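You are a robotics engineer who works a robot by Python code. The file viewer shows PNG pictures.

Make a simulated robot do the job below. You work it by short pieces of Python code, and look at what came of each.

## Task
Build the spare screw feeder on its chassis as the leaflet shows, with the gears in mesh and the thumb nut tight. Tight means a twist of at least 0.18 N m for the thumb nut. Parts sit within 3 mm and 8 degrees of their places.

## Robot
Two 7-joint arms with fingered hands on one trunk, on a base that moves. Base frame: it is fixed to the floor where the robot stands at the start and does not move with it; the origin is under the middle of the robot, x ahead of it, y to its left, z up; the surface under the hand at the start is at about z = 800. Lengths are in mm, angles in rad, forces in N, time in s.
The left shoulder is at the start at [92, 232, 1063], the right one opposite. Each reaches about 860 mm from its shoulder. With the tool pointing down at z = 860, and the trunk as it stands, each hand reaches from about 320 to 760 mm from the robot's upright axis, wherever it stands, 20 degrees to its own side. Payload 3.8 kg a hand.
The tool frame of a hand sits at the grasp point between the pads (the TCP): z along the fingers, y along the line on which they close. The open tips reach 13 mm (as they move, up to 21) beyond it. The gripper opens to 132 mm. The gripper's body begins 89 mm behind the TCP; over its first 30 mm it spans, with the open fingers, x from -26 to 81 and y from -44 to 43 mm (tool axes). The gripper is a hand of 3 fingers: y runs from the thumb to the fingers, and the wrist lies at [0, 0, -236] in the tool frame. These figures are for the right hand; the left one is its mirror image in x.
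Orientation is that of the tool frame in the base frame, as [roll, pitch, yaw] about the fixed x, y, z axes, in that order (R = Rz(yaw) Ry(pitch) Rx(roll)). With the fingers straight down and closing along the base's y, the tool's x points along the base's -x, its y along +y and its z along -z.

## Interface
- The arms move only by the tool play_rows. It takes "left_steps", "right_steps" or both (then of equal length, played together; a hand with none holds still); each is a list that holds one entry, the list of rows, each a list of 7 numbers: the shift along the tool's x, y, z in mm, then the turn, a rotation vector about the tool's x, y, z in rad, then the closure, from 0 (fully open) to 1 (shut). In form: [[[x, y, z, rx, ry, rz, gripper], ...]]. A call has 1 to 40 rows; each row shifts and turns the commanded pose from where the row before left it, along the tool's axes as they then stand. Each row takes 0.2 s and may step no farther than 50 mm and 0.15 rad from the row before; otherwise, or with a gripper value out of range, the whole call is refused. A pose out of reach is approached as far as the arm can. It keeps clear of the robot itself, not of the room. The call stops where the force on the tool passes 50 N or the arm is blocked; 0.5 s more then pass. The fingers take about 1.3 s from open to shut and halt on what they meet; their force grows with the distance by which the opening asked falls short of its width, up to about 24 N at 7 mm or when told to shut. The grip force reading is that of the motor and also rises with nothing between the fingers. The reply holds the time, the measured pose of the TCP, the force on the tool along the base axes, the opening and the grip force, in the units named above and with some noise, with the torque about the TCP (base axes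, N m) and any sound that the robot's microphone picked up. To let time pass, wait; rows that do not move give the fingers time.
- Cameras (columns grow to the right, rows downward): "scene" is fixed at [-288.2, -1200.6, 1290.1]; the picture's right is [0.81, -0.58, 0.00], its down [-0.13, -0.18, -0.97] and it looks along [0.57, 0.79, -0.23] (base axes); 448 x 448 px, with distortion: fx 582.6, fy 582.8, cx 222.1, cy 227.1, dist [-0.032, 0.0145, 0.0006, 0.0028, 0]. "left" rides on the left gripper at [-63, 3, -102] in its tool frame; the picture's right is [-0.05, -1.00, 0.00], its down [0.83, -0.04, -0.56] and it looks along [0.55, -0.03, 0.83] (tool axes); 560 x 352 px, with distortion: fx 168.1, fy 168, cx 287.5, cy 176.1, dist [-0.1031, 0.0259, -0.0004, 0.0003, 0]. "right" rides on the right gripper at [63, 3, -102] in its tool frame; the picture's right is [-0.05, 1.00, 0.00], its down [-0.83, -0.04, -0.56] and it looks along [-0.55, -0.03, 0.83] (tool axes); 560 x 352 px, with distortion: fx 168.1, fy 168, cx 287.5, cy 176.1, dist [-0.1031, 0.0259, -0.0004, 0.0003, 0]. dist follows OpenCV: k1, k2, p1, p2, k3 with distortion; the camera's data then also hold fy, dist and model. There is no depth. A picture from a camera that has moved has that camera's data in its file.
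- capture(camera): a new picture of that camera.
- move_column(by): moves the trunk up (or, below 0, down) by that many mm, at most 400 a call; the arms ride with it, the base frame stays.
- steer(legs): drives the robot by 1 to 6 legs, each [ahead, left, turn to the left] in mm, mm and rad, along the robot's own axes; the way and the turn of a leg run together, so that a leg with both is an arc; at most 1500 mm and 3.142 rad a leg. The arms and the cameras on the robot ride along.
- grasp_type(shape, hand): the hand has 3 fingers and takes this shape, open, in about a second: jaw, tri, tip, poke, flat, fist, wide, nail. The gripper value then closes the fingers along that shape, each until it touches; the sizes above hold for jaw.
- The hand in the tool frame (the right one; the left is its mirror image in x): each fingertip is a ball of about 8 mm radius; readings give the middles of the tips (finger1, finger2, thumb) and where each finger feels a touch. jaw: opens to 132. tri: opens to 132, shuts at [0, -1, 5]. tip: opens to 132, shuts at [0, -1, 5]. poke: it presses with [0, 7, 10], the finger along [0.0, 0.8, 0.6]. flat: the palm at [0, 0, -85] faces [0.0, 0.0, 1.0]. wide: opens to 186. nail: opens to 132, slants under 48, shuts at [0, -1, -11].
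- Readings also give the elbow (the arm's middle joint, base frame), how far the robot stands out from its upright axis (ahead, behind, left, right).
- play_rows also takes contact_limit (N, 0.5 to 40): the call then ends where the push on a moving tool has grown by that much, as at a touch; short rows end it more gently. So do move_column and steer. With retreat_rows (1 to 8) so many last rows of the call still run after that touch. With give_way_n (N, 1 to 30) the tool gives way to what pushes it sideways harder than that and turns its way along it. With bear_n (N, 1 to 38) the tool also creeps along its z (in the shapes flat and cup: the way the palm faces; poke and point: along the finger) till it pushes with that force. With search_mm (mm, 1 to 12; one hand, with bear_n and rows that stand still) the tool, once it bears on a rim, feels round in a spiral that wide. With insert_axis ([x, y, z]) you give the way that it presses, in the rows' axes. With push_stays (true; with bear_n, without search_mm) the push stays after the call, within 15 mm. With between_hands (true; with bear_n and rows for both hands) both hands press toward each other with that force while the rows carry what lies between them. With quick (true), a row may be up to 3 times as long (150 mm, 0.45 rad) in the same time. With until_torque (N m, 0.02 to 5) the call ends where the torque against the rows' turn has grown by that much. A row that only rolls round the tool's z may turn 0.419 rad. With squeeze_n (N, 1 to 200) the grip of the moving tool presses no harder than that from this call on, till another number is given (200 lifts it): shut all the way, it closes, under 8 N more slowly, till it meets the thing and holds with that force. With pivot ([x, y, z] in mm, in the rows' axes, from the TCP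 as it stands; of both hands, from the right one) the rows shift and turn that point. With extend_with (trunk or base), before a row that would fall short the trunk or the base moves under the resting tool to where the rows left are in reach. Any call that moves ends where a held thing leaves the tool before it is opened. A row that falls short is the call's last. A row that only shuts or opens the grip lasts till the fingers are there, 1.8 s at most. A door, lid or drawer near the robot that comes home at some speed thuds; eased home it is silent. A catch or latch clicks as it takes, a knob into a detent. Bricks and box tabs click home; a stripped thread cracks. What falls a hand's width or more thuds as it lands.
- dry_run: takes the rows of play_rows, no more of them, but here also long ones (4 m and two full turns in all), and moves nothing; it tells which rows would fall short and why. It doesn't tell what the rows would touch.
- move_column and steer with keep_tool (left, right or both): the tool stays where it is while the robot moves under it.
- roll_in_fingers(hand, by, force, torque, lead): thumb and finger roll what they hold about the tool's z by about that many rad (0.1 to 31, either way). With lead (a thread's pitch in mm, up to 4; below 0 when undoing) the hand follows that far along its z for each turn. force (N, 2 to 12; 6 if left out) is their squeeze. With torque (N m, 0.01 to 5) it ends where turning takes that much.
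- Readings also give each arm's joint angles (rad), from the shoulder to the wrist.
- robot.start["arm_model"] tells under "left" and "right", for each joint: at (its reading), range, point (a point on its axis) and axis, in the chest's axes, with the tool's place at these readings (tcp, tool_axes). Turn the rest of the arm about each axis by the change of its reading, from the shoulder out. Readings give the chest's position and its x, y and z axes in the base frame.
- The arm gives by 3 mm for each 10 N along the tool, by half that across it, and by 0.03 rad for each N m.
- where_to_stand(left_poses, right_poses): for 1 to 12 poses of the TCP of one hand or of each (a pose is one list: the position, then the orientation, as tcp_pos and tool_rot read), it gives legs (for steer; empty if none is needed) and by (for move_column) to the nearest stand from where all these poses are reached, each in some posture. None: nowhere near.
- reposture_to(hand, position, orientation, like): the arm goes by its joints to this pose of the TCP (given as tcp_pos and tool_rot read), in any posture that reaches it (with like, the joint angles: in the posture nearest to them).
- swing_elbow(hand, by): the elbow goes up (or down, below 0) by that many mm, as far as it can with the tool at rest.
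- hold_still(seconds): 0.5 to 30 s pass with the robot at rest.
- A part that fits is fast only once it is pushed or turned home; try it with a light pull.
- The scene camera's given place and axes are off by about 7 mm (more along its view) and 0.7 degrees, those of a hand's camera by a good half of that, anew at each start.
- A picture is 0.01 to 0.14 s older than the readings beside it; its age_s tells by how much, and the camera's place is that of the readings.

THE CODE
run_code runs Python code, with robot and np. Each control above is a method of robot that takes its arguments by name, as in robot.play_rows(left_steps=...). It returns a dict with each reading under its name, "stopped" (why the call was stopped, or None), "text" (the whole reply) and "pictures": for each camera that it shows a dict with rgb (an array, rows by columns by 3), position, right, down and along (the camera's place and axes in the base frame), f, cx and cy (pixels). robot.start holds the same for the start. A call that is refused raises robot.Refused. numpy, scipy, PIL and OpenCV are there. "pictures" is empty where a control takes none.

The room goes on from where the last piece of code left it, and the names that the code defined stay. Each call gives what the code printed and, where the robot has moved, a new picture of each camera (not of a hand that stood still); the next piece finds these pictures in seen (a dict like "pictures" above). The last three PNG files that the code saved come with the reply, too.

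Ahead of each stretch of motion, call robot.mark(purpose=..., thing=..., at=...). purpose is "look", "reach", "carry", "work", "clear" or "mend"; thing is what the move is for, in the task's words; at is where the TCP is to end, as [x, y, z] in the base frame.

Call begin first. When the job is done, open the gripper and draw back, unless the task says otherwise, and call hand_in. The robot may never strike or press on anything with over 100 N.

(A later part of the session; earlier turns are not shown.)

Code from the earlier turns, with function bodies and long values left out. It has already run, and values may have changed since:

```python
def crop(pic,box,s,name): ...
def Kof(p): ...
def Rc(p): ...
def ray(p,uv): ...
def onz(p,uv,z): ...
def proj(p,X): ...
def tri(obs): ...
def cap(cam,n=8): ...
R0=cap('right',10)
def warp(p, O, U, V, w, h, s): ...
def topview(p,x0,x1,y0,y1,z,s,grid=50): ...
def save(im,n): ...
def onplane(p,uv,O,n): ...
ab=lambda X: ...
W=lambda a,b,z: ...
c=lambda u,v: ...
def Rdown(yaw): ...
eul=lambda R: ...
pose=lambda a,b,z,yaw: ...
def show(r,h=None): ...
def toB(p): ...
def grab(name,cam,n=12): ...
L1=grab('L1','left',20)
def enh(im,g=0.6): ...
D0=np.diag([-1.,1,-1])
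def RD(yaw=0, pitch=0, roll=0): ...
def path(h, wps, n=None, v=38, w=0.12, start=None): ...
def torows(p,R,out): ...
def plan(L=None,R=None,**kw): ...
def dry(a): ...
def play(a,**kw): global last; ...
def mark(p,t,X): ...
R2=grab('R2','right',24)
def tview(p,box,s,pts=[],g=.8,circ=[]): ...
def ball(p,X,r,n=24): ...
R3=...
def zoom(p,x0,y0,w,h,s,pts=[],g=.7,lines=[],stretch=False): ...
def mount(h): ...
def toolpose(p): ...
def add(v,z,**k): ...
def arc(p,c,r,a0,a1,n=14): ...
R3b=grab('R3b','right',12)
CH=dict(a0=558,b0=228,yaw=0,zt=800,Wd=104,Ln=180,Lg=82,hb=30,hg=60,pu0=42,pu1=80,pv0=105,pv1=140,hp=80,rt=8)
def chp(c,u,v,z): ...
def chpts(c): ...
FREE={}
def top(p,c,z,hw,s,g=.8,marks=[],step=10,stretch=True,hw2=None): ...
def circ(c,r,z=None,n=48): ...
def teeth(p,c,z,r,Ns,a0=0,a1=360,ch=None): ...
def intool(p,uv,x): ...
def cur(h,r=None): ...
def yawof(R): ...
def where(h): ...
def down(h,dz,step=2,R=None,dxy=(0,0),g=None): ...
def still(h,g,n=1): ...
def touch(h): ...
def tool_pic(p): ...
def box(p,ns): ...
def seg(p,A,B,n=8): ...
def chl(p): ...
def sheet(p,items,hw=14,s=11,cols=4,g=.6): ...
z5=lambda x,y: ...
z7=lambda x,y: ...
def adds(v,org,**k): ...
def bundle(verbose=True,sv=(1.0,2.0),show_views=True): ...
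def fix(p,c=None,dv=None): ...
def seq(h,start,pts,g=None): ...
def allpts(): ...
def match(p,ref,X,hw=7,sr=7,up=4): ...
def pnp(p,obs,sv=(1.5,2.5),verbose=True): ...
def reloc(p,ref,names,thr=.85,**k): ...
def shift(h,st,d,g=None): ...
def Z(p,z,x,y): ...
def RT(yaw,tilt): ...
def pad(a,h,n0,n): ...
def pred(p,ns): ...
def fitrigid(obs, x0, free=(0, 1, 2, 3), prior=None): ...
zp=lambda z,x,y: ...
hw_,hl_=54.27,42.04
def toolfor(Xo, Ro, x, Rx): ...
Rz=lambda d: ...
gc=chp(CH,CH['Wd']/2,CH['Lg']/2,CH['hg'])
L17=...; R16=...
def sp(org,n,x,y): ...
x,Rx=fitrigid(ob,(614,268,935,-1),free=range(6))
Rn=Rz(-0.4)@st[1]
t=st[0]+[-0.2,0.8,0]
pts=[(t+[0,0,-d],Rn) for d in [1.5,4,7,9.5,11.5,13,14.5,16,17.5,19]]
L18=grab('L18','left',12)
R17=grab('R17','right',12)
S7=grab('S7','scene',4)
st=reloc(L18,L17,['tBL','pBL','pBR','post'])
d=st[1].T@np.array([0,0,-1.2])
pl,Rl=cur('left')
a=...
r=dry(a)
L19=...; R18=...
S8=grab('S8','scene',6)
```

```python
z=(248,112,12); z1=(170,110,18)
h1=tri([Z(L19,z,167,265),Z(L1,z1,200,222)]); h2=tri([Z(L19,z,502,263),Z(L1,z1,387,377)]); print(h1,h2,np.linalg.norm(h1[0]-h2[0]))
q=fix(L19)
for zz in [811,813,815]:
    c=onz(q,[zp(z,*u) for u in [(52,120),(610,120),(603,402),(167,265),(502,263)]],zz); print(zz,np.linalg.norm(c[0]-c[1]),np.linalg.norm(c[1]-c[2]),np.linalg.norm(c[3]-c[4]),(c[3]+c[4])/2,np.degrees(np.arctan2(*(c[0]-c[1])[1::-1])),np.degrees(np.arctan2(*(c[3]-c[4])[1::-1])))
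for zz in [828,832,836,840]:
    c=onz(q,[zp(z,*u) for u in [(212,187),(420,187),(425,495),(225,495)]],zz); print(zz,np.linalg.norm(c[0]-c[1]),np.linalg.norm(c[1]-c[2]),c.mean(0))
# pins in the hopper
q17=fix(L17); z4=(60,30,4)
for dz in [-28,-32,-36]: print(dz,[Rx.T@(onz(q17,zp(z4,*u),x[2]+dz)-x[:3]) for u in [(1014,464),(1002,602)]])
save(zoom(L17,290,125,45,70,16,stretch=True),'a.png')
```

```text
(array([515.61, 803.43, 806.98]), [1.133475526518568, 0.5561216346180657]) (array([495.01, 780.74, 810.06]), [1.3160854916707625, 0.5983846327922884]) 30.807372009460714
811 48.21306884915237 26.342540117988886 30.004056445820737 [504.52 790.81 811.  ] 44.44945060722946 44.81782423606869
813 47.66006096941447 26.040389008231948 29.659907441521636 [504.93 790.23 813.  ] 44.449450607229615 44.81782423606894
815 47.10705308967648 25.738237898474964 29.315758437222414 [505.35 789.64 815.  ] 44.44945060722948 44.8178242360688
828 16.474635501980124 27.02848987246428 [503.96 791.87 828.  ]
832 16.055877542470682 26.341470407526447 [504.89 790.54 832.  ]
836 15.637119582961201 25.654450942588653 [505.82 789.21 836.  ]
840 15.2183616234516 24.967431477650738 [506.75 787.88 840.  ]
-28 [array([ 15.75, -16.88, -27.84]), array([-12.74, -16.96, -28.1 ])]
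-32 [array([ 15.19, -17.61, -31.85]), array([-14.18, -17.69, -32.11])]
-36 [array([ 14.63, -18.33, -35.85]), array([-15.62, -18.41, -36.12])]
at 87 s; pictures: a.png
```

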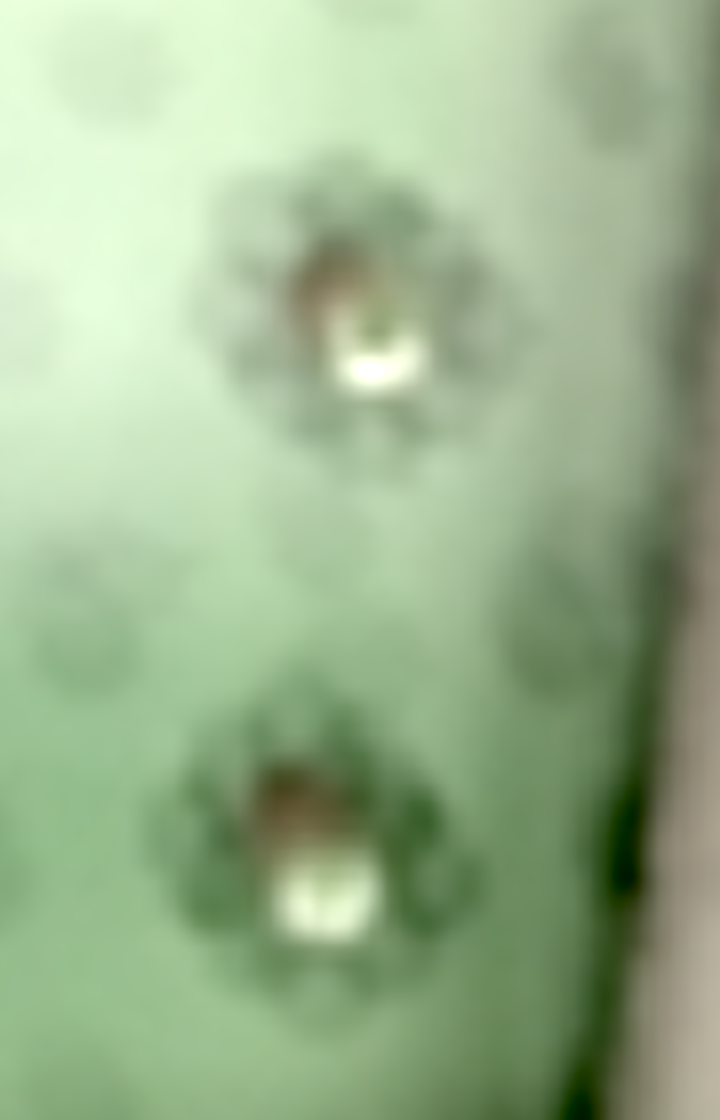

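```python
sc=np.array([504.7,790.5,826.3]); RS=RT(-45.5,9); tS=sc-RS@np.array([0,-0.7,5])
a=plan(L=[(tS-RS[:,2]*24,RS,.75),(tS,RS,.75)],v=14); r=dry(a)
if 'every row is in reach' in r['text']:
    mark('reach','yellow scoop',tS); play(a); where('left'); touch('left'); print(tS)
    L20=grab('L20','left',16); save(zoom(L20,235,110,110,100,10),'a.png')
```

```text
dry: 6 rows; every row is in reach
left fingertips at the last pose, as now bent (base frame): [[734.0, 626.0, 828.0], [722.0, 647.0, 824.0], [676.0, 608.0, 827.0]]
stopped: None
left ab [507.33 788.61 831.1 ] F [-0.19 -0.05 -0.4 ] T [-0.005, 0.019, -0.04] w 34.5 gf 0.1 q [1.89, 2.38, -1.64, 2.27, -1.3, 1.13, -2.14]
['clock: 88.8', "left joints allow a turn about the tool's z of: [0.873, -5.236]"]
left tcp [508.36 789.2  830.34] yaw -45.75 z axis [0.1113, -0.1117, -0.9875] tips [[-12.5, 23.8, 4.9], [11.8, 24.0, 5.5], [-0.2, -24.5, 3.8]]
[]
[504.65 791.55 831.24]
at 89 s; pictures: scene, left, a.png
```

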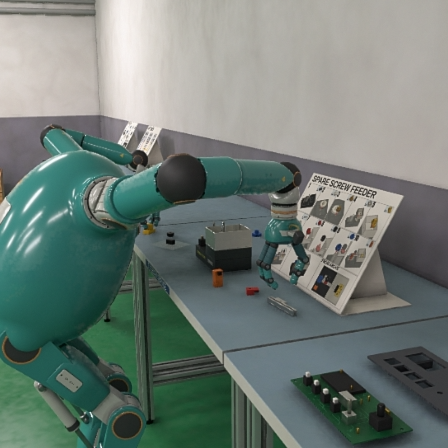

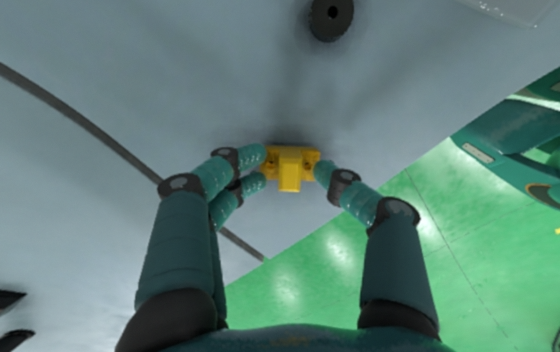

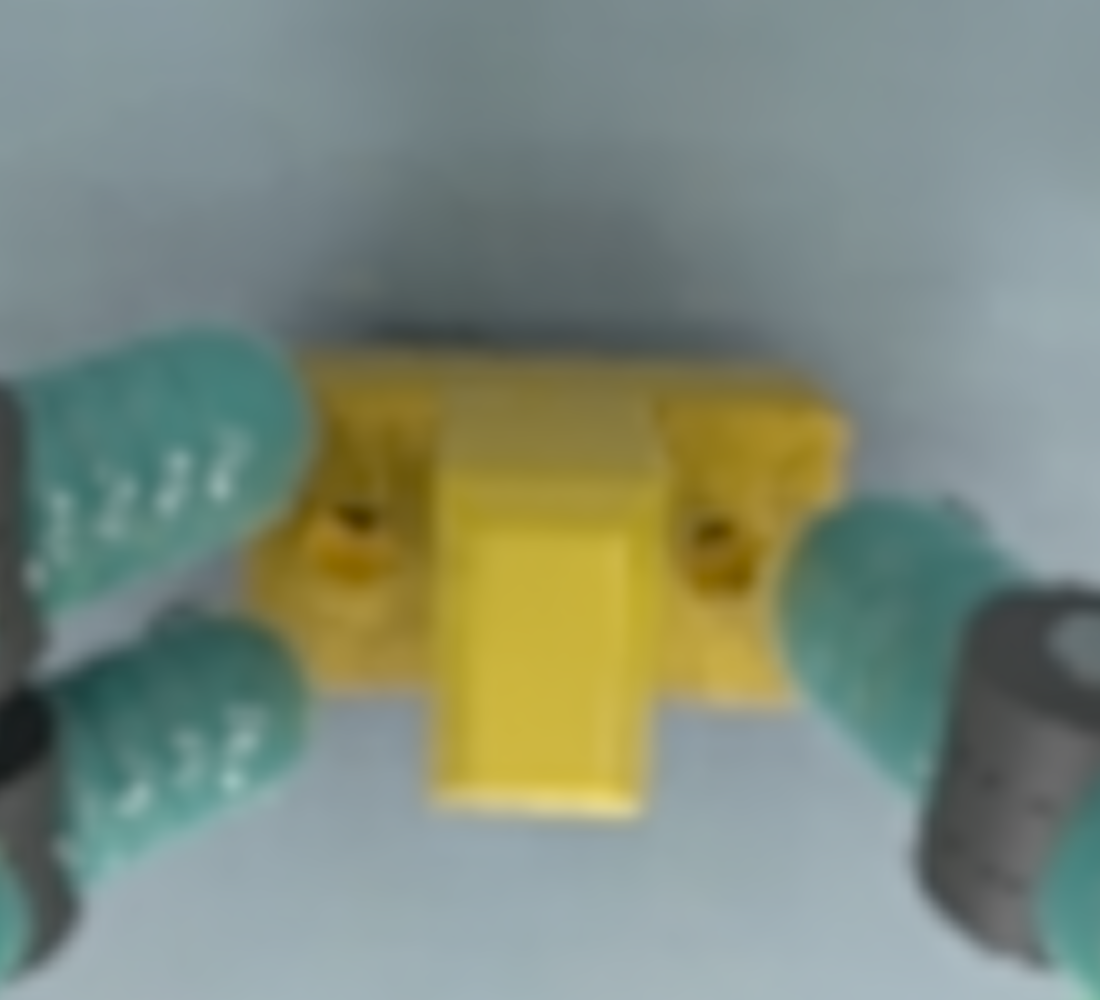

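```python
z=(235,110,10)
SM={'hp':(0,14.9,0),'hm':(0,-14.9,0),'bnm':(13,-24,0),'snp':(13,7.9,20),'snm':(13,-7.9,20),'sfp':(-13,7.9,20),'sfm':(-13,-7.9,20)}
pk=dict(hp=(357,548),hm=(722,557),bnm=(850,412),snp=(435,468),snm=(668,475),sfp=(432,805),sfm=(643,818))
sx,sR=fitrigid([(L20,SM[k],zp(z,*u)) for k,u in pk.items()],(506,790,812,-45.5),prior=(5,5,1.0,5))
q=fix(L20); print(q['tp'])
RS=RT(sx[3],9); tS=sx[:3]+[0,0,14.5]-RS@np.array([0,-0.7,5]); print(tS,tS-q['tp'])
```

```text
pose [506.97 789.56 811.14 -45.37   0.     0.  ] +- [0.24 0.19 0.63 0.4 ] res [[-0.2, -0.4], [-0.0, -0.1], [0.1, -0.5], [0.1, 0.3], [0.3, 0.5], [-0.3, 0.4], [0.0, -0.3]]
[508.36 789.2  830.34]
[506.92 790.61 830.58] [-1.44  1.41  0.24]
at 89 s; pictures: none, as the robot has not moved
```

```python
st=(q['tp'],q['tR']); mark('reach','yellow scoop',tS)
a=seq('left',st,[(tS,RS)],g=.79); a['left']+=[[0,0,0,0,0,0,.8],[0,0,0,0,0,0,1]]
play(a,squeeze_n=14); where('left'); touch('left')
L21=grab('L21','left',16); save(zoom(L21,235,110,110,100,10),'a.png')
```

```text
stopped: None
left ab [505.84 791.3  831.  ] F [0.94 0.37 0.2 ] T [-0.029, -0.008, 0.01] w 14.3 gf 13.8 q [1.89, 2.39, -1.64, 2.27, -1.3, 1.13, -2.14]
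['clock: 90.6', "left joints allow a turn about the tool's z of: [0.873, -5.236]"]
left tcp [505.39 791.33 830.27] yaw -45.19 z axis [0.11, -0.1122, -0.9876] tips [[-11.6, 14.8, 5.2], [12.0, 13.7, 5.0], [0.0, -14.3, 3.4]]
['left_touch: [[-10.4, 7.9, 5.0], [12.4, 7.7, 4.5], [0.5, -8.0, 2.8]]']
at 91 s; pictures: scene, left, a.png
```

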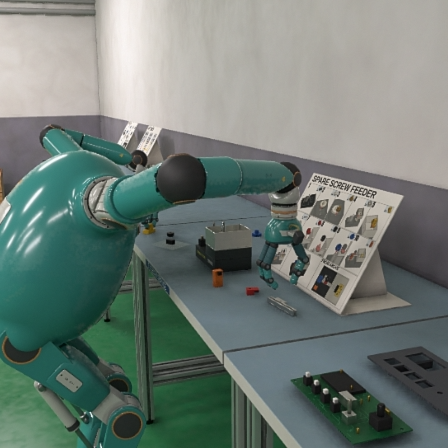

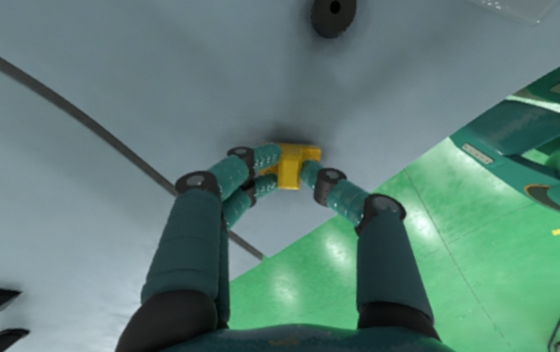

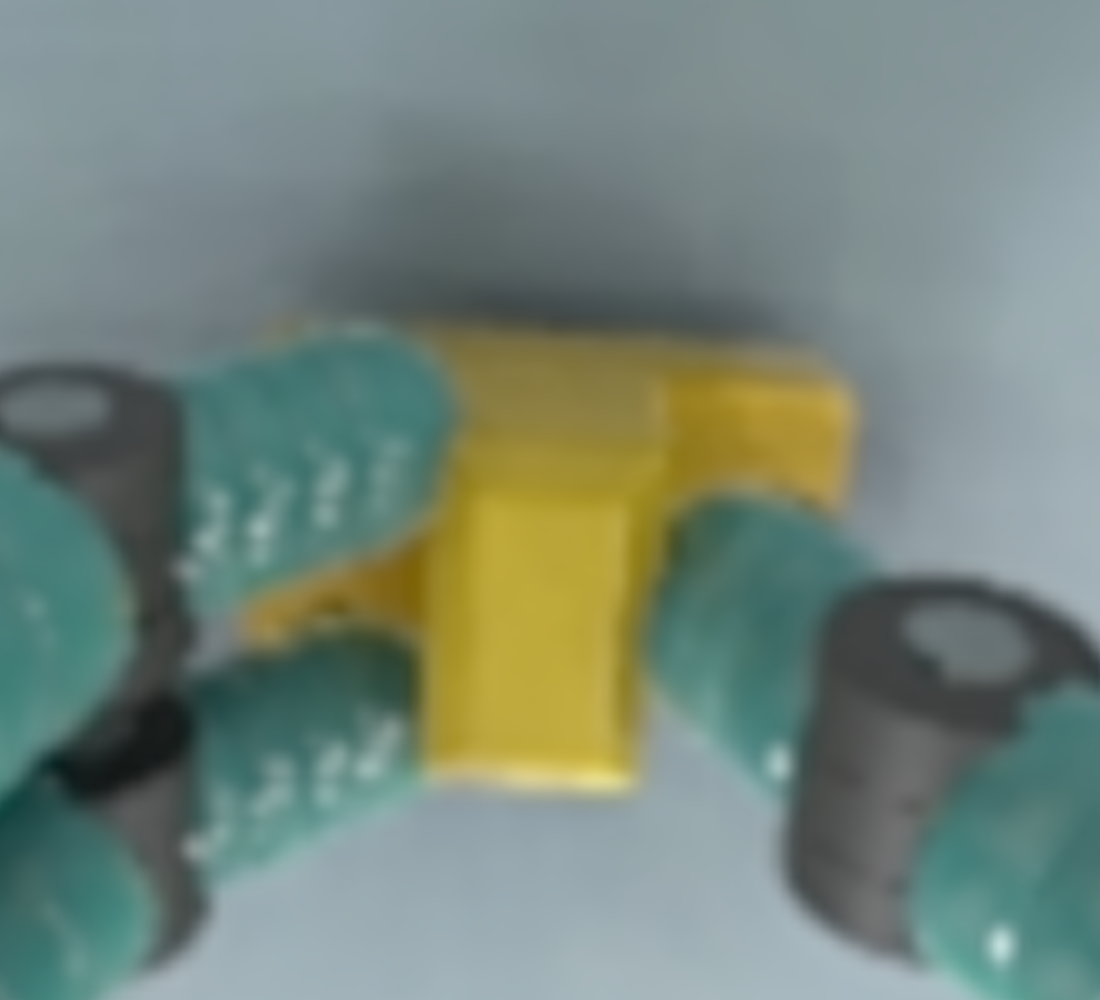

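```python
pl,Rl=cur('left'); RS2=RT(-90,9); pc=gc+Rz(CH['yaw'])@np.array([0,-17.8,0]); t=np.array([pc[0],pc[1]+0.5,952])
a=plan(L=[(pl+[2,-4,45],Rl,1),((560,560,965),RT(-62,9),1),((608,330,975),RT(-85,9),1),(t+[0,0,12],RS2,1),(t,RS2,1)],v=42); r=dry(a)
if 'every row is in reach' in r['text']:
    mark('carry','yellow scoop',t); play(a); where('left'); touch('left')
    L22=grab('L22','left',20); 
    def hopl(p):
        c=[gc+[0,0,51]+Rz(CH['yaw'])@np.array([u*hw_,v*hl_,0]) for u,v in [(1,1),(1,-1),(-1,-1),(-1,1)]]
        return [seg(p,c[i],c[(i+1)%4]) for i in range(4)]
    pins=[pc+Rz(CH['yaw'])@np.array([u,0,17]) for u in (14.9,-14.9)]
    save(zoom(L22,190,70,200,190,6,proj(fix(L22),pins+[FREE['stud'],FREE['post']]),lines=hopl(L22)),'a.png')
```

```text
dry: 18 rows; every row is in reach
left fingertips at the last pose, as now bent (base frame): [[670.0, 59.0, 947.0], [677.0, 81.0, 944.0], [647.0, 78.0, 948.0]]
stopped: None
left ab [614.25 249.32 951.3 ] F [ 0.94 -0.77 -0.9 ] T [-0.019, -0.005, 0.01] w 13.9 gf 13.0 q [2.3, 0.65, -1.24, 1.72, -1.29, 1.51, -1.54]
['clock: 94.7', "left joints allow a turn about the tool's z of: [1.396, -4.887]"]
left tcp [614.64 251.29 951.38] yaw -89.91 z axis [0.0006, -0.1527, -0.9883] tips [[-11.6, 14.8, 5.2], [12.0, 13.7, 5.0], [0.0, -13.3, 2.4]]
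['left_touch: [[-11.2, 8.7, 4.8], [12.9, 8.9, 3.9], [0.3, -7.1, 3.1]]']
at 95 s; pictures: scene, left, a.png
```

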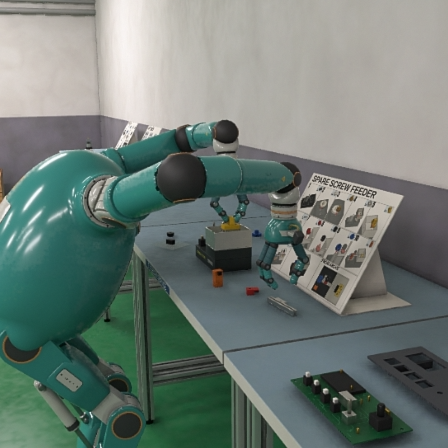

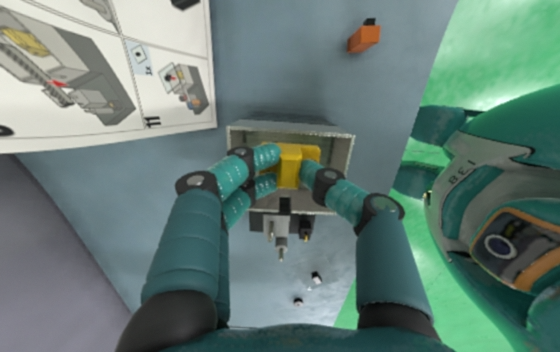

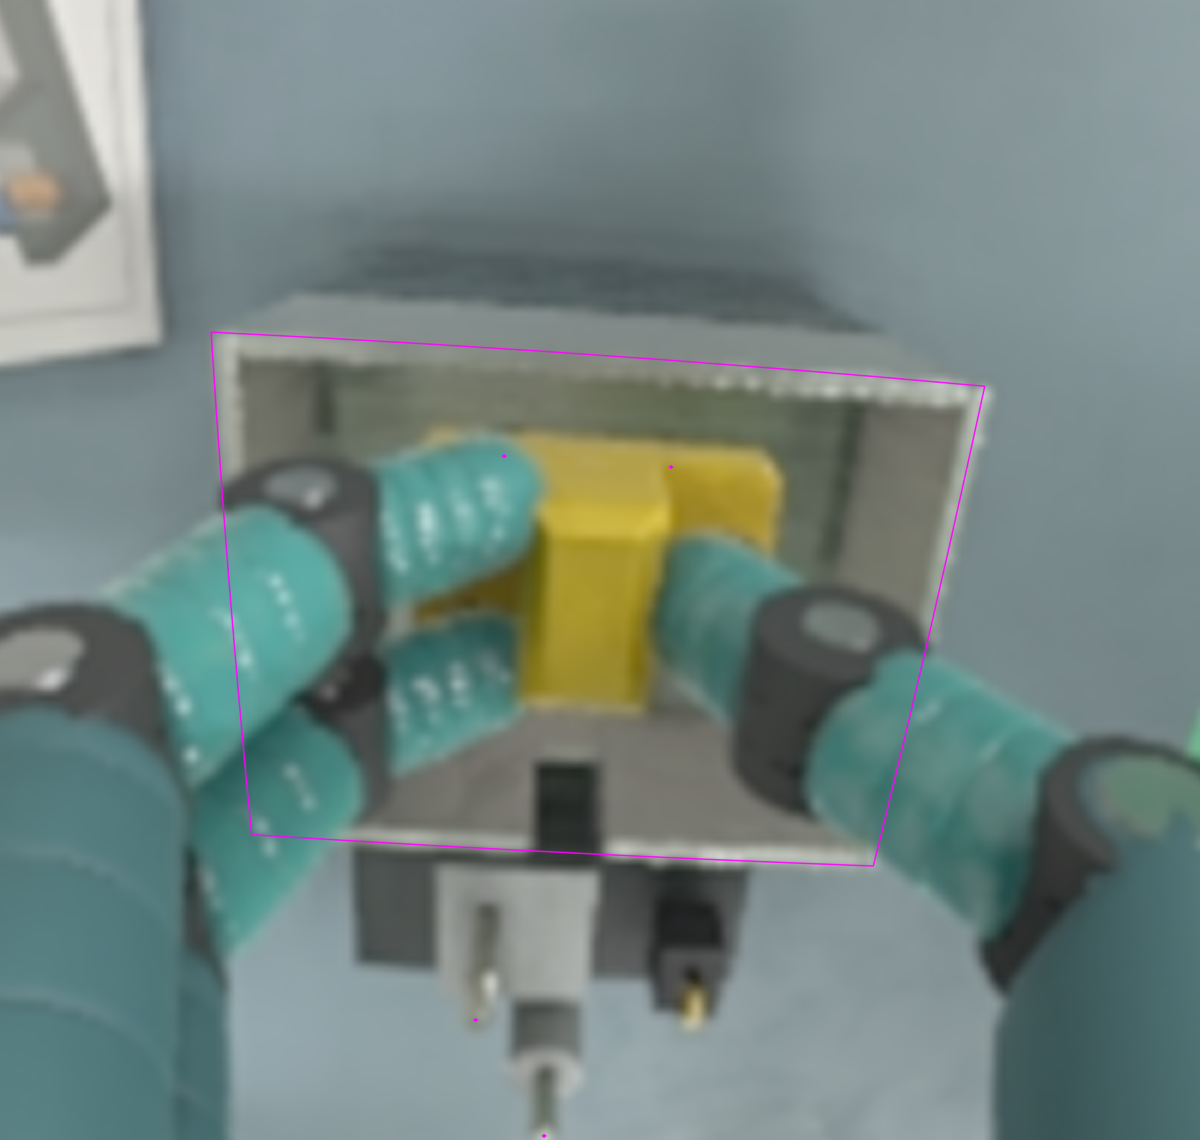

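```python
save(zoom(L22,215,110,150,110,9,g=.9),'a.png')
save(zoom(L22,252,135,76,62,16,g=1.1,stretch=True),'b.png')
```

```text
at 95 s; pictures: a.png, b.png
```

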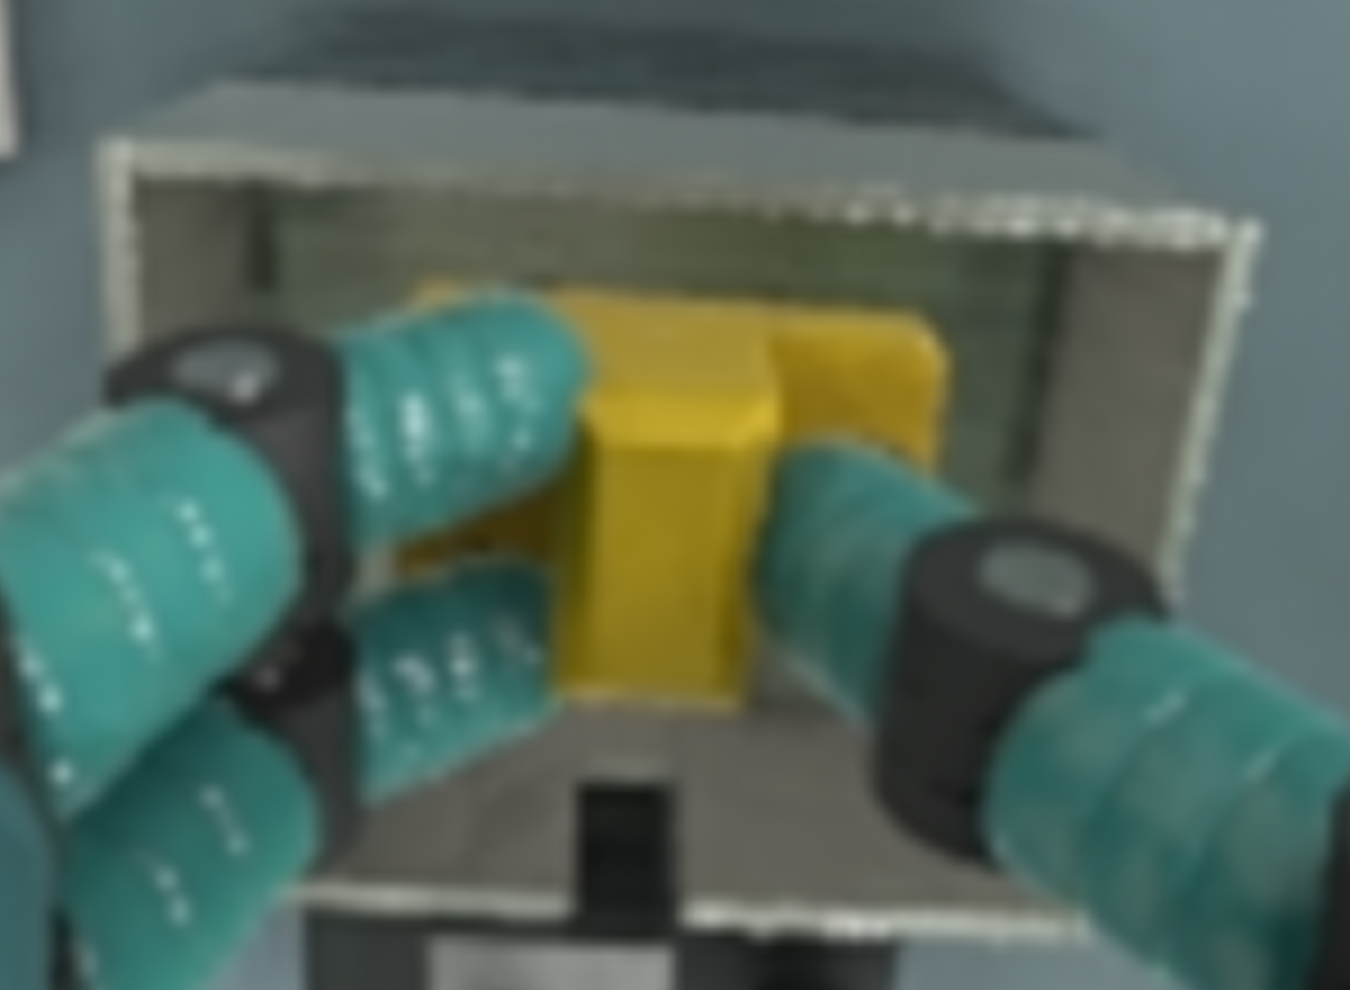

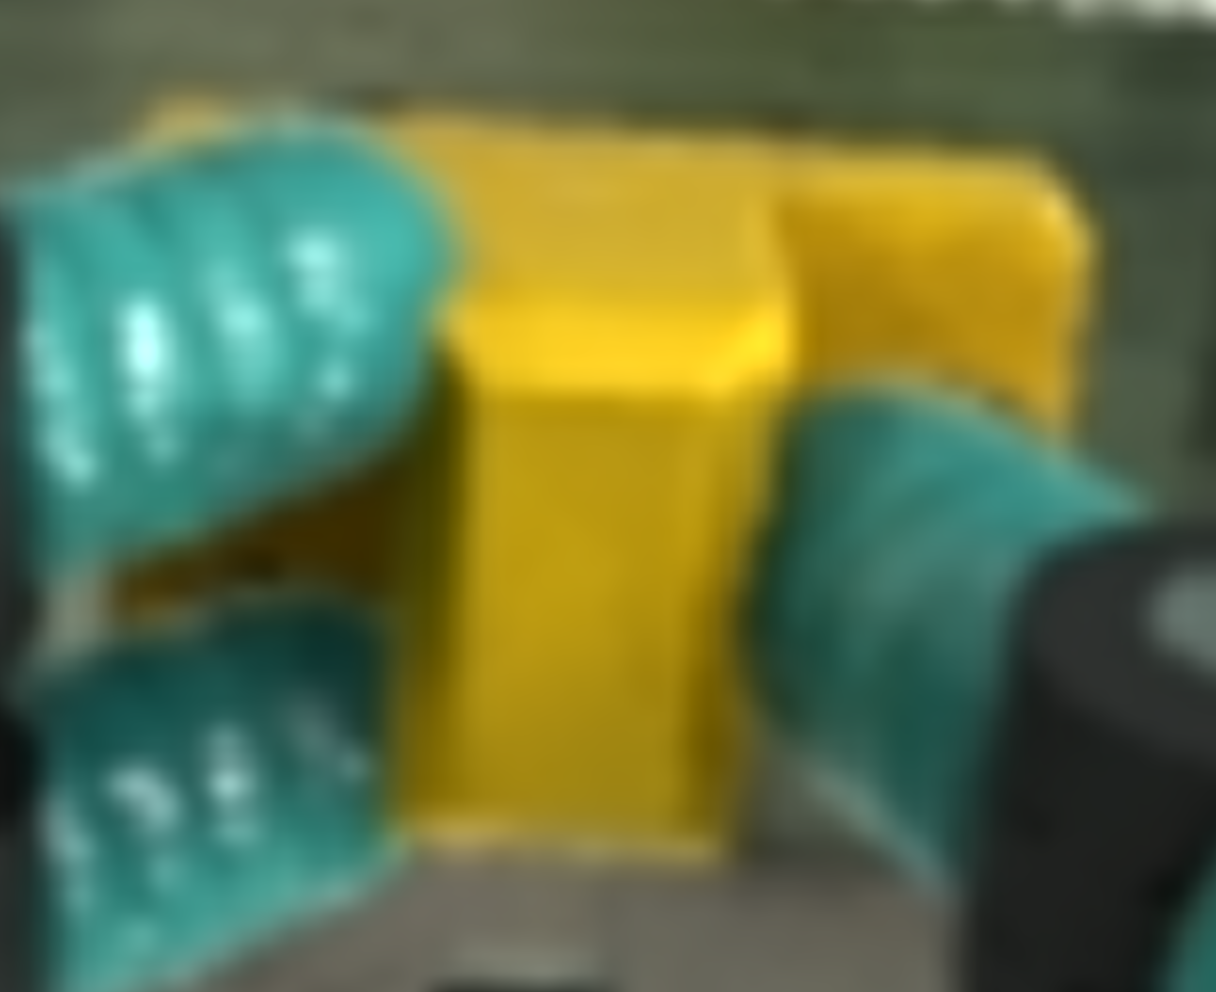

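```python
z=(215,110,9); zs=(252,135,16)
hx2,hR2=fitrigid([(L22,(hw_,-hl_,0),zp(z,98,138)),(L22,(-hw_,-hl_,0),zp(z,1264,222)),(L22,(6.6,hl_,0),zp(z,575,920)),(L22,(-6.6,hl_,0),zp(z,680,926)),(L22,(hw_,-hl_,-51),zp(z,215,78))],(*gc[:2],918.3,-1.2),prior=(3,3,1.5,1))
SM.update(bbp=(13,24,-11),bbm=(13,-24,-11),bfp=(-13,24,0))
pk=dict(bbp=(160,92),bbm=(1045,150),bnm=(1097,215),bfp=(105,615),snm=(797,315),snp=(435,295),sfp=(395,838),sfm=(733,862))
q=fix(L22); print(q['tp'])
sx,sR=fitrigid([(L22,SM[k],zp(zs,*u)) for k,u in pk.items()],(614.6,250.5,q['tp'][2]-19.1,-91),free=range(6),prior=(5,5,.8,5,1.5,1.5))
pcn=hx2[:3]+hR2@np.array([0,-17.8,-34]); bot=sx[:3]+sR@np.array([0,0,-11]); print('pins',pcn,'holes',bot,'dyaw',hx2[3]-90-sx[3])
```

```text
pose [613.84 268.19 919.26  -1.28   0.     0.  ] +- [0.2  0.2  0.41 0.17] res [[-0.4, 0.0], [-0.2, -0.0], [-0.5, 0.0], [0.6, 0.0], [1.7, -0.1]]
[614.64 251.29 951.38]
pose [614.28 250.   931.43 -91.74  -0.39  -0.83] +- [0.14 0.23 0.55 0.34 0.49 0.5 ] res [[-0.9, -0.4], [0.7, 0.4], [-0.2, 0.0], [0.2, 0.6], [0.4, 0.4], [-0.5, -0.2], [-0.0, -0.3], [0.2, -0.3]]
pins [613.45 250.4  885.26] holes [614.2  249.84 920.43] dyaw 0.4580931699739921
at 95 s; pictures: none, as the robot has not moved
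```

```python
st=(q['tp'],q['tR']); TS=tool_pic(L22); Tq=q['tR']@D0
sx_t=Tq.T@(sx[:3]-q['tp']); sR_t=Tq.T@sR
Rn=Rz(0.45)@st[1]; t=st[0]+[-0.75,0.55,0]
mark('carry','yellow scoop',t+[0,0,-33])
play(seq('left',st,[(t+[0,0,-d],Rn) for d in [3,8,13,18,23,28,31.5,33]]),contact_limit=5); touch('left')
L23=grab('L23','left',16)
for n,(u,v,w) in dict(hBR=(hw_,-hl_,0),hFR=(-hw_,-hl_,0),hs1=(6.6,hl_,0),hs2=(-6.6,hl_,0)).items(): FREE[n]=hx2[:3]+hR2@np.array([u,v,w])
st=reloc(L23,L22,['hBR','hFR','hs1','hs2'],hw=6)
T=st[1]@D0; print('holes',st[0]+T@(sx_t+sR_t@np.array([0,0,-11])),'pins',pcn,'yaw',np.degrees(np.arctan2(*(T@sR_t)[1::-1,0])),hx2[3]-90)
save(zoom(L23,190,110,200,130,6,g=.9),'a.png')
```

```text
stopped: None
left ab [614.53 251.27 919.1 ] F [-0.29  0.65 -1.1 ] T [-0.037, 0.021, -0.01] w 13.9 gf 14.1 q [2.26, 0.64, -1.28, 1.75, -1.34, 1.46, -1.52]
['clock: 96.6', "left joints allow a turn about the tool's z of: [1.396, -5.061]"]
['left_touch: [[-10.8, 7.9, 5.1], [12.0, 9.0, 5.1], [-0.5, -6.9, 3.1]]']
[('hBR', 0.73), ('hFR', 0.96), ('hs1', 0.89), ('hs2', 0.72)]
dv [ 0.54  0.01  4.62  2.3  -1.36  5.76] res [[-0.4, -0.7], [0.4, 2.5]] 
 tcp [616.07 251.78 921.46] yaw -89.04 [0.0037, -0.1512, -0.9885]
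holes [615.68 250.37 890.51] pins [613.45 250.4  885.26] yaw -90.87130997127302 -91.28000172027652
at 97 s; pictures: scene, left, a.png
```

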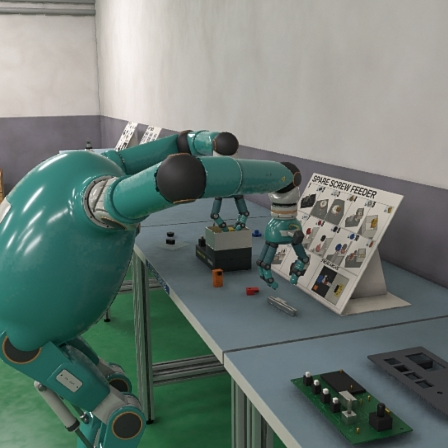

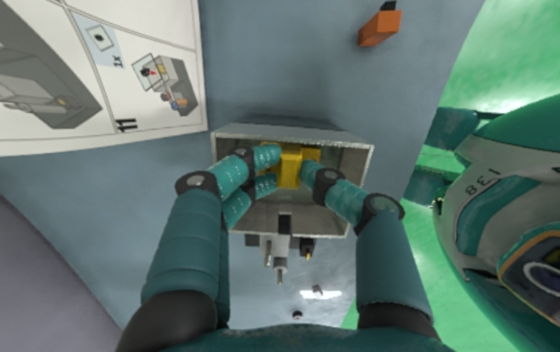

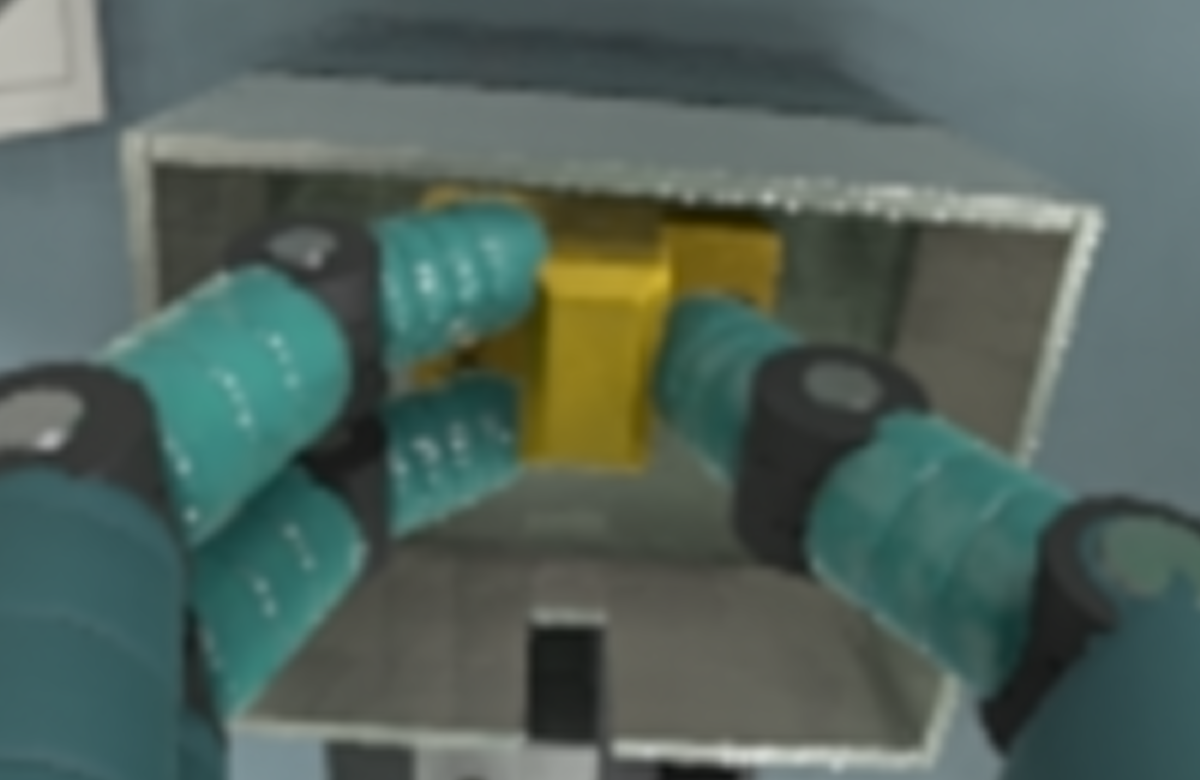

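```python
z=(190,110,6); L23.pop('dv')
im,O23=sheet(L23,dict(BR=zp(z,122,130),FR=zp(z,1104,207),FL=zp(z,938,768),BL=zp(z,232,738)),g=.9); save(im,'a.png')
```

```text
at 97 s; pictures: a.png
```

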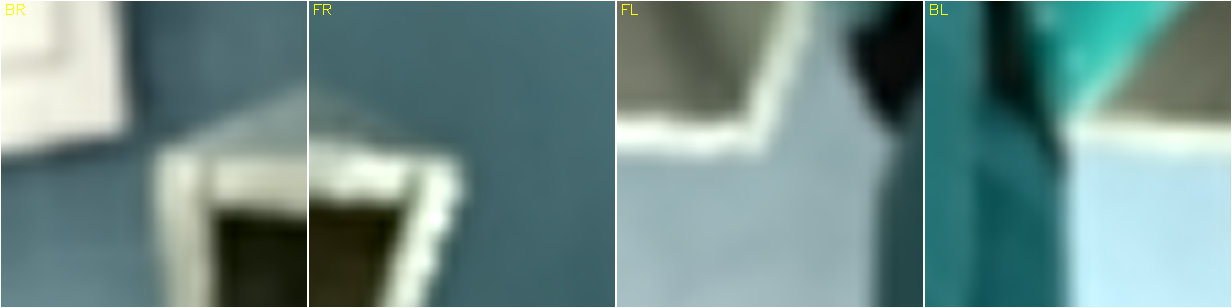

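```python
hx3,hR3=fitrigid([(L23,(hw_,-hl_,0),sp(O23,'BR',151,151)),(L23,(-hw_,-hl_,0),sp(O23,'FR',466,157)),(L23,(-hw_,hl_,0),sp(O23,'FL',767,158)),(L23,(6.6,hl_,0),zp(z,526,746)),(L23,(-6.6,hl_,0),zp(z,610,752))],(*gc[:2],918.3,-1.2),prior=(3,3,1.5,1))
q=fix(L23); st=(q['tp'],q['tR']); T=st[1]@D0
hol=st[0]+T@(sx_t+sR_t@np.array([0,0,-11])); pcn=hx3[:3]+hR3@np.array([0,-17.8,-34]); dy=hx3[3]-90-np.degrees(np.arctan2(*(T@sR_t)[1::-1,0]))
print(st[0],hol,pcn,dy)
```

```text
pose [614.37 268.18 917.32  -1.2    0.     0.  ] +- [0.15 0.17 0.27 0.13] res [[0.2, -0.3], [-0.2, 0.0], [0.1, -0.7], [-0.7, 0.6], [0.6, 0.4]]
[615.53 251.77 916.84] [615.09 250.29 885.9 ] [614.   250.39 883.32] -0.0030804513321101012
at 97 s; pictures: none, as the robot has not moved
```

```python
t=st[0]+[-1.1,0.1,0]; mark('carry','yellow scoop',t+[0,0,-15])
play(seq('left',st,[(t+[0,0,-d],st[1]) for d in [0,0.5,1.5,3,4.5,6,8,10,12,14,16,18]]),contact_limit=5); where('left'); touch('left')
```

```text
stopped: None
left ab [614.45 250.83 900.8 ] F [-1.8   0.85  3.9 ] T [-0.01, -0.003, 0.0] w 13.5 gf 13.9 q [2.23, 0.64, -1.3, 1.78, -1.37, 1.44, -1.5]
['clock: 99.3', "left joints allow a turn about the tool's z of: [1.396, -5.061]"]
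left tcp [613.32 250.71 902.1 ] yaw -89.38 z axis [0.0024, -0.1544, -0.988] tips [[-11.6, 14.8, 5.2], [12.0, 13.7, 5.0], [0.0, -13.7, 3.3]]
['left_touch: [[-10.1, 8.2, 4.9], [12.1, 8.7, 5.1], [0.6, -8.4, 3.5]]']
at 99 s; pictures: scene, left
```

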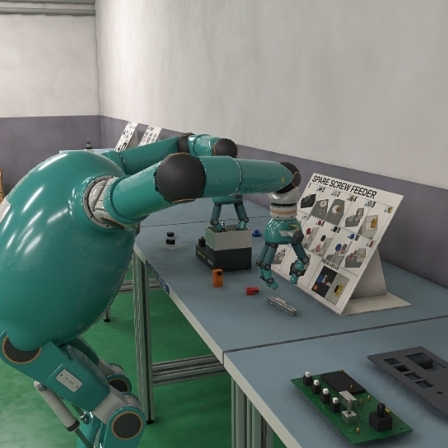

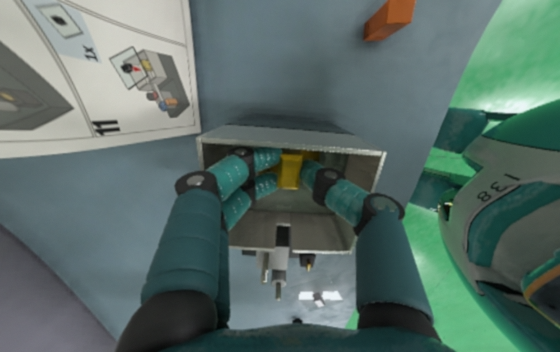

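```python
mark('clear','yellow scoop',(614,258,950))
play({'left':[[0,0,-.8,0,0,0,.82],[0,0,0,0,0,0,.82]]})
pl,Rl=cur('left')
play(plan(L=[(pl+[0,2,25],Rl,.82),(pl+[0,22,62],RT(-85,5),.7)],v=20))
L24=grab('L24','left',16); R19=grab('R19','right',20)
save(zoom(L24,205,70,170,170,7,g=.8),'a.png')
save(np.hstack([zoom(R19,250,72,60,122,9,g=1,stretch=True),zoom(R16,108,105,92,122,9,g=1,stretch=True)]),'b.png')
```

```text
stopped: None
left ab [613.32 251.14 900.1 ] F [-0.72  0.73  0.2 ] T [0.014, 0.025, 0.01] w 23.7 gf 0.0 q [2.22, 0.64, -1.3, 1.78, -1.37, 1.44, -1.5]
['clock: 101.0', "left joints allow a turn about the tool's z of: [1.396, -5.061]"]
stopped: None
left ab [612.41 272.49 962.8 ] F [ 0.3  0.4 -0.9] T [0.011, 0.034, -0.05] w 39.8 gf 0.0 q [2.33, 0.68, -1.24, 1.73, -1.26, 1.58, -1.46]
['clock: 102.3', "left joints allow a turn about the tool's z of: [1.571, -4.887]"]
at 102 s; pictures: scene, left, a.png, b.png
```

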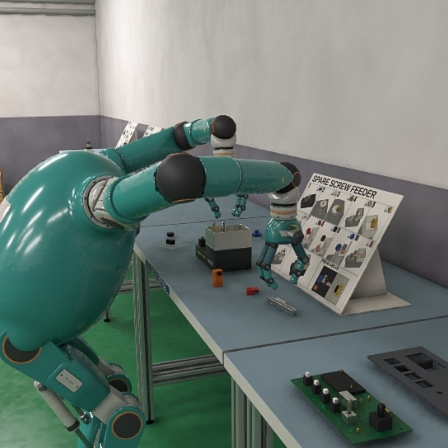

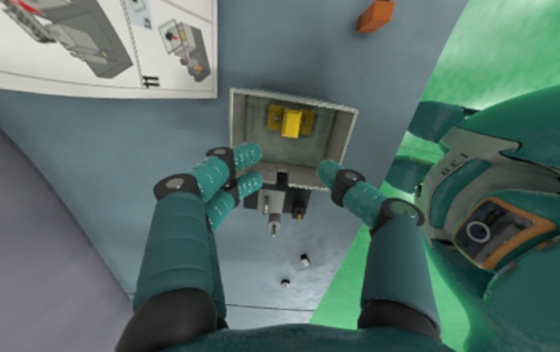

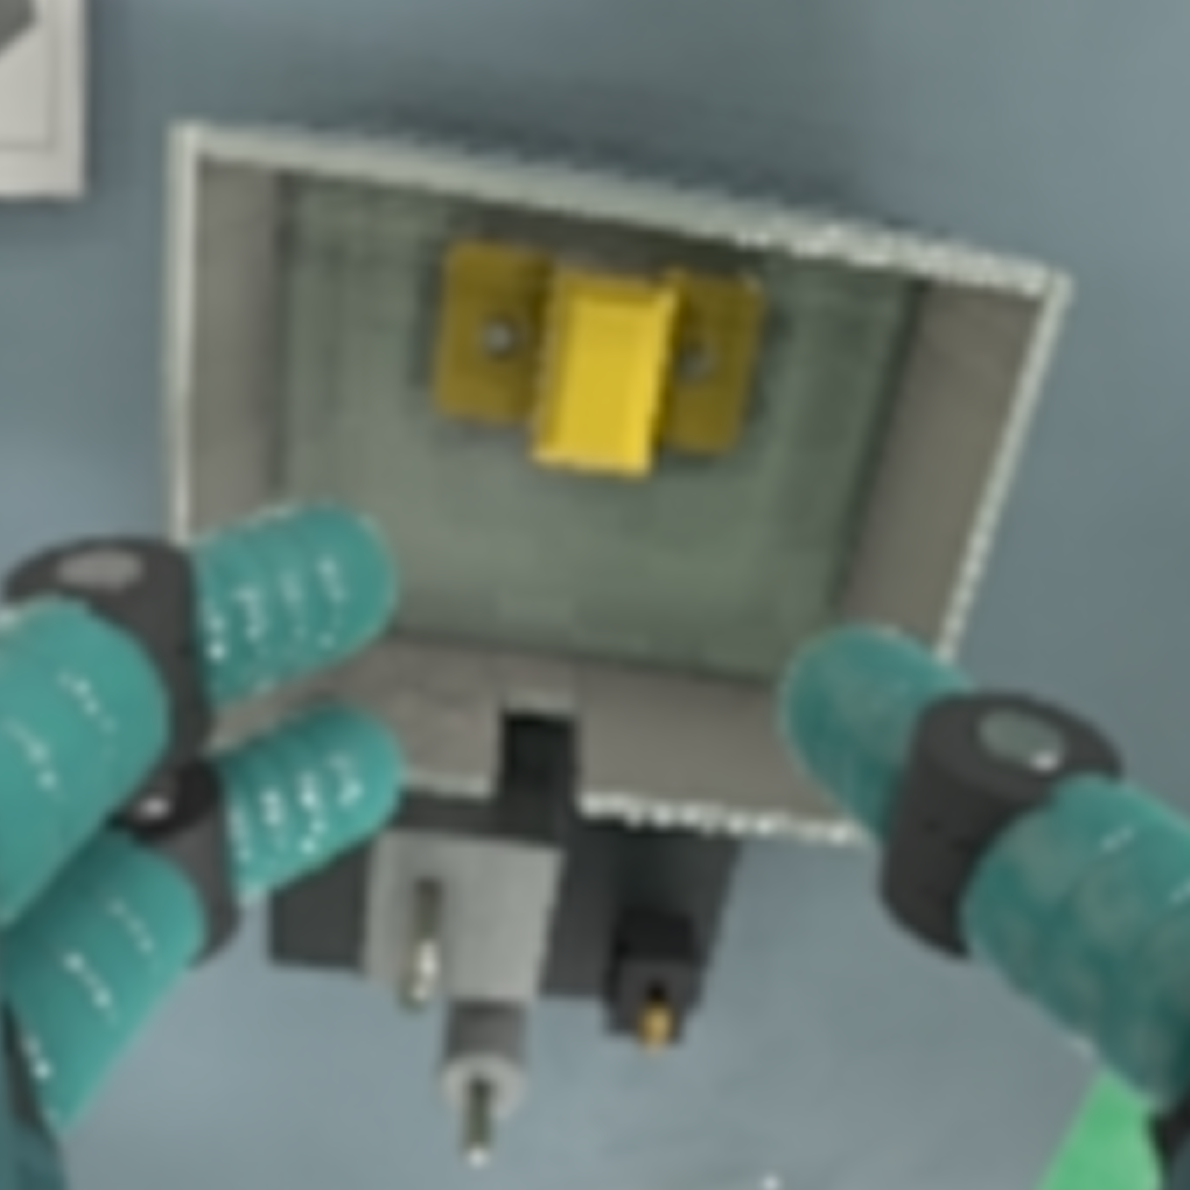

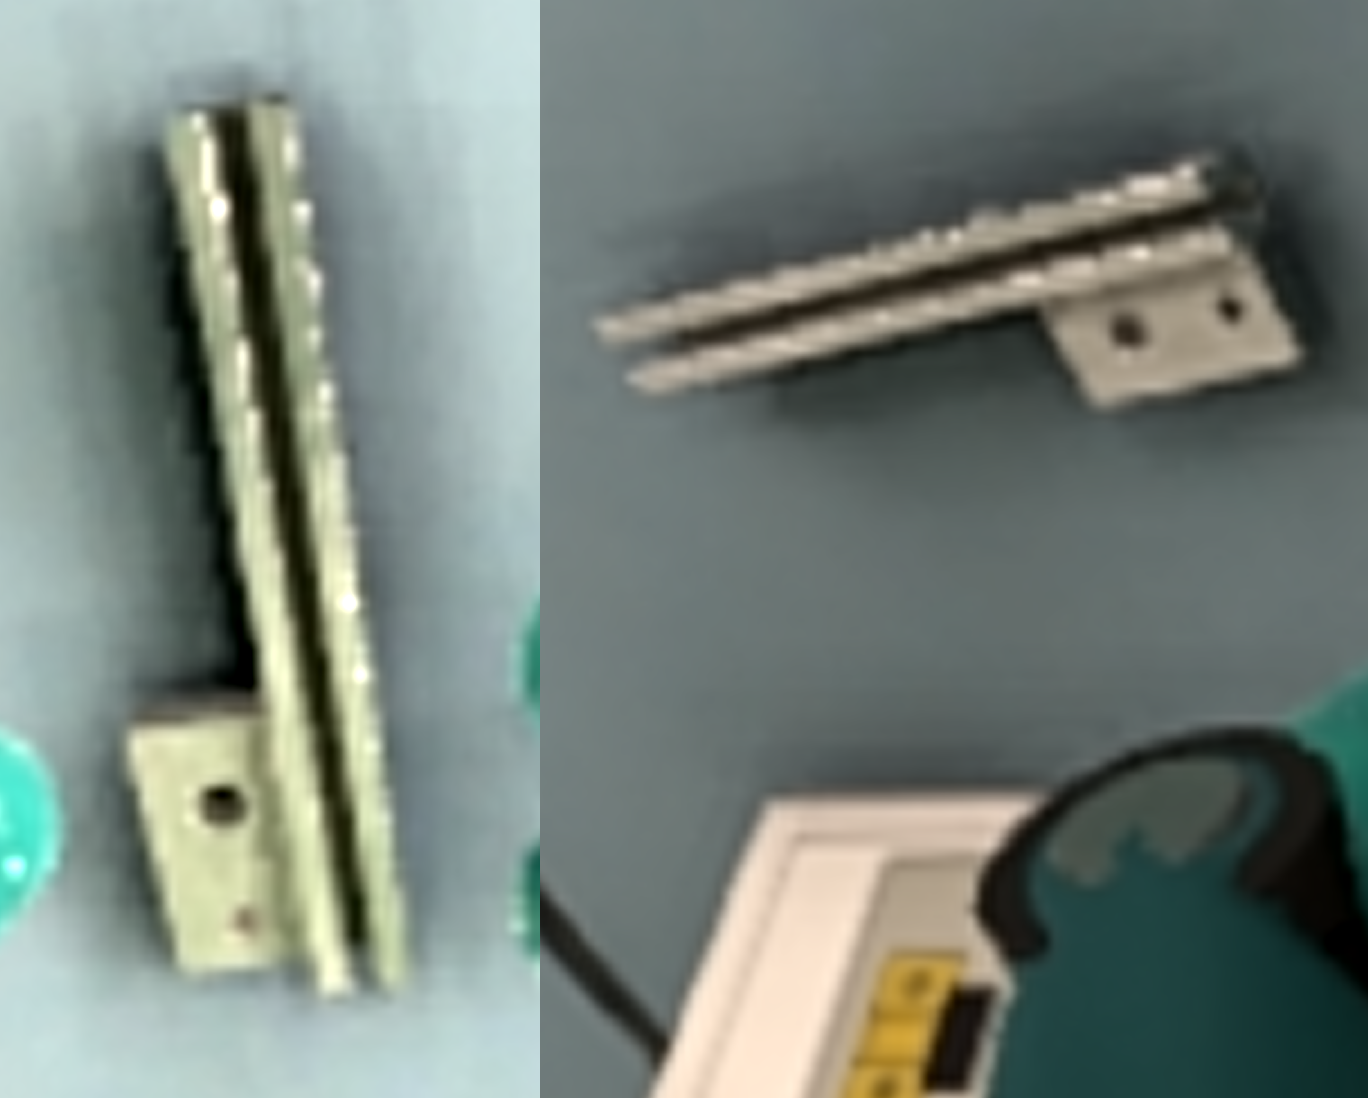

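```python
za=(250,72,9); zb=(108-60,105,9); zc=(85,105,7)
RT_={}
for n,ua,ub,uc in [('h_stud',(222,803),(1128,329),(531,252)),('h_dow',(243,918),(1231,309),(619,236)),('lug-',(126,728),(1095,409),(505,320)),('lug+',(178,975),(1304,358),(690,277)),('endF',(297,112),(590,320),(43,243)),('endB',(163,125),(642,396),(100,310)),('topF+',(405,992),(1195,160),(583,100)),('topB+',(318,997),(1228,245),(612,172))]:
    X,e=tri([Z(R19,za,*ua),Z(R16,zb,*ub),Z(R3,zc,*uc)]); RT_[n]=X; print(n,X,np.round(e,1))
print(np.linalg.norm(RT_['h_stud']-RT_['h_dow']),np.linalg.norm((FREE['stud']-FREE['dow'])[:2]))
save(zoom(S8,262,290,42,32,24,g=.9),'a.png')
```

```text
h_stud [622.61 -56.75 807.36] [0.7 0.3 0.4]
h_dow [620.81 -39.18 807.41] [0.4 0.4 0.3]
lug- [634.42 -67.49 807.8 ] [0.3 0.  0.4]
lug+ [629.51 -30.02 807.31] [0.9 0.5 0.5]
endF [ 611.66 -137.08  815.34] [0.6 0.2 0.3]
endB [ 624.27 -136.13  815.36] [1.1 0.4 0.5]
topF+ [597.82 -31.65 813.45] [1.6 1.  0.8]
topB+ [609.44 -31.21 813.9 ] [1.6 0.6 1.2]
17.662949397638467 18.46561196920241
at 102 s; pictures: a.png
```

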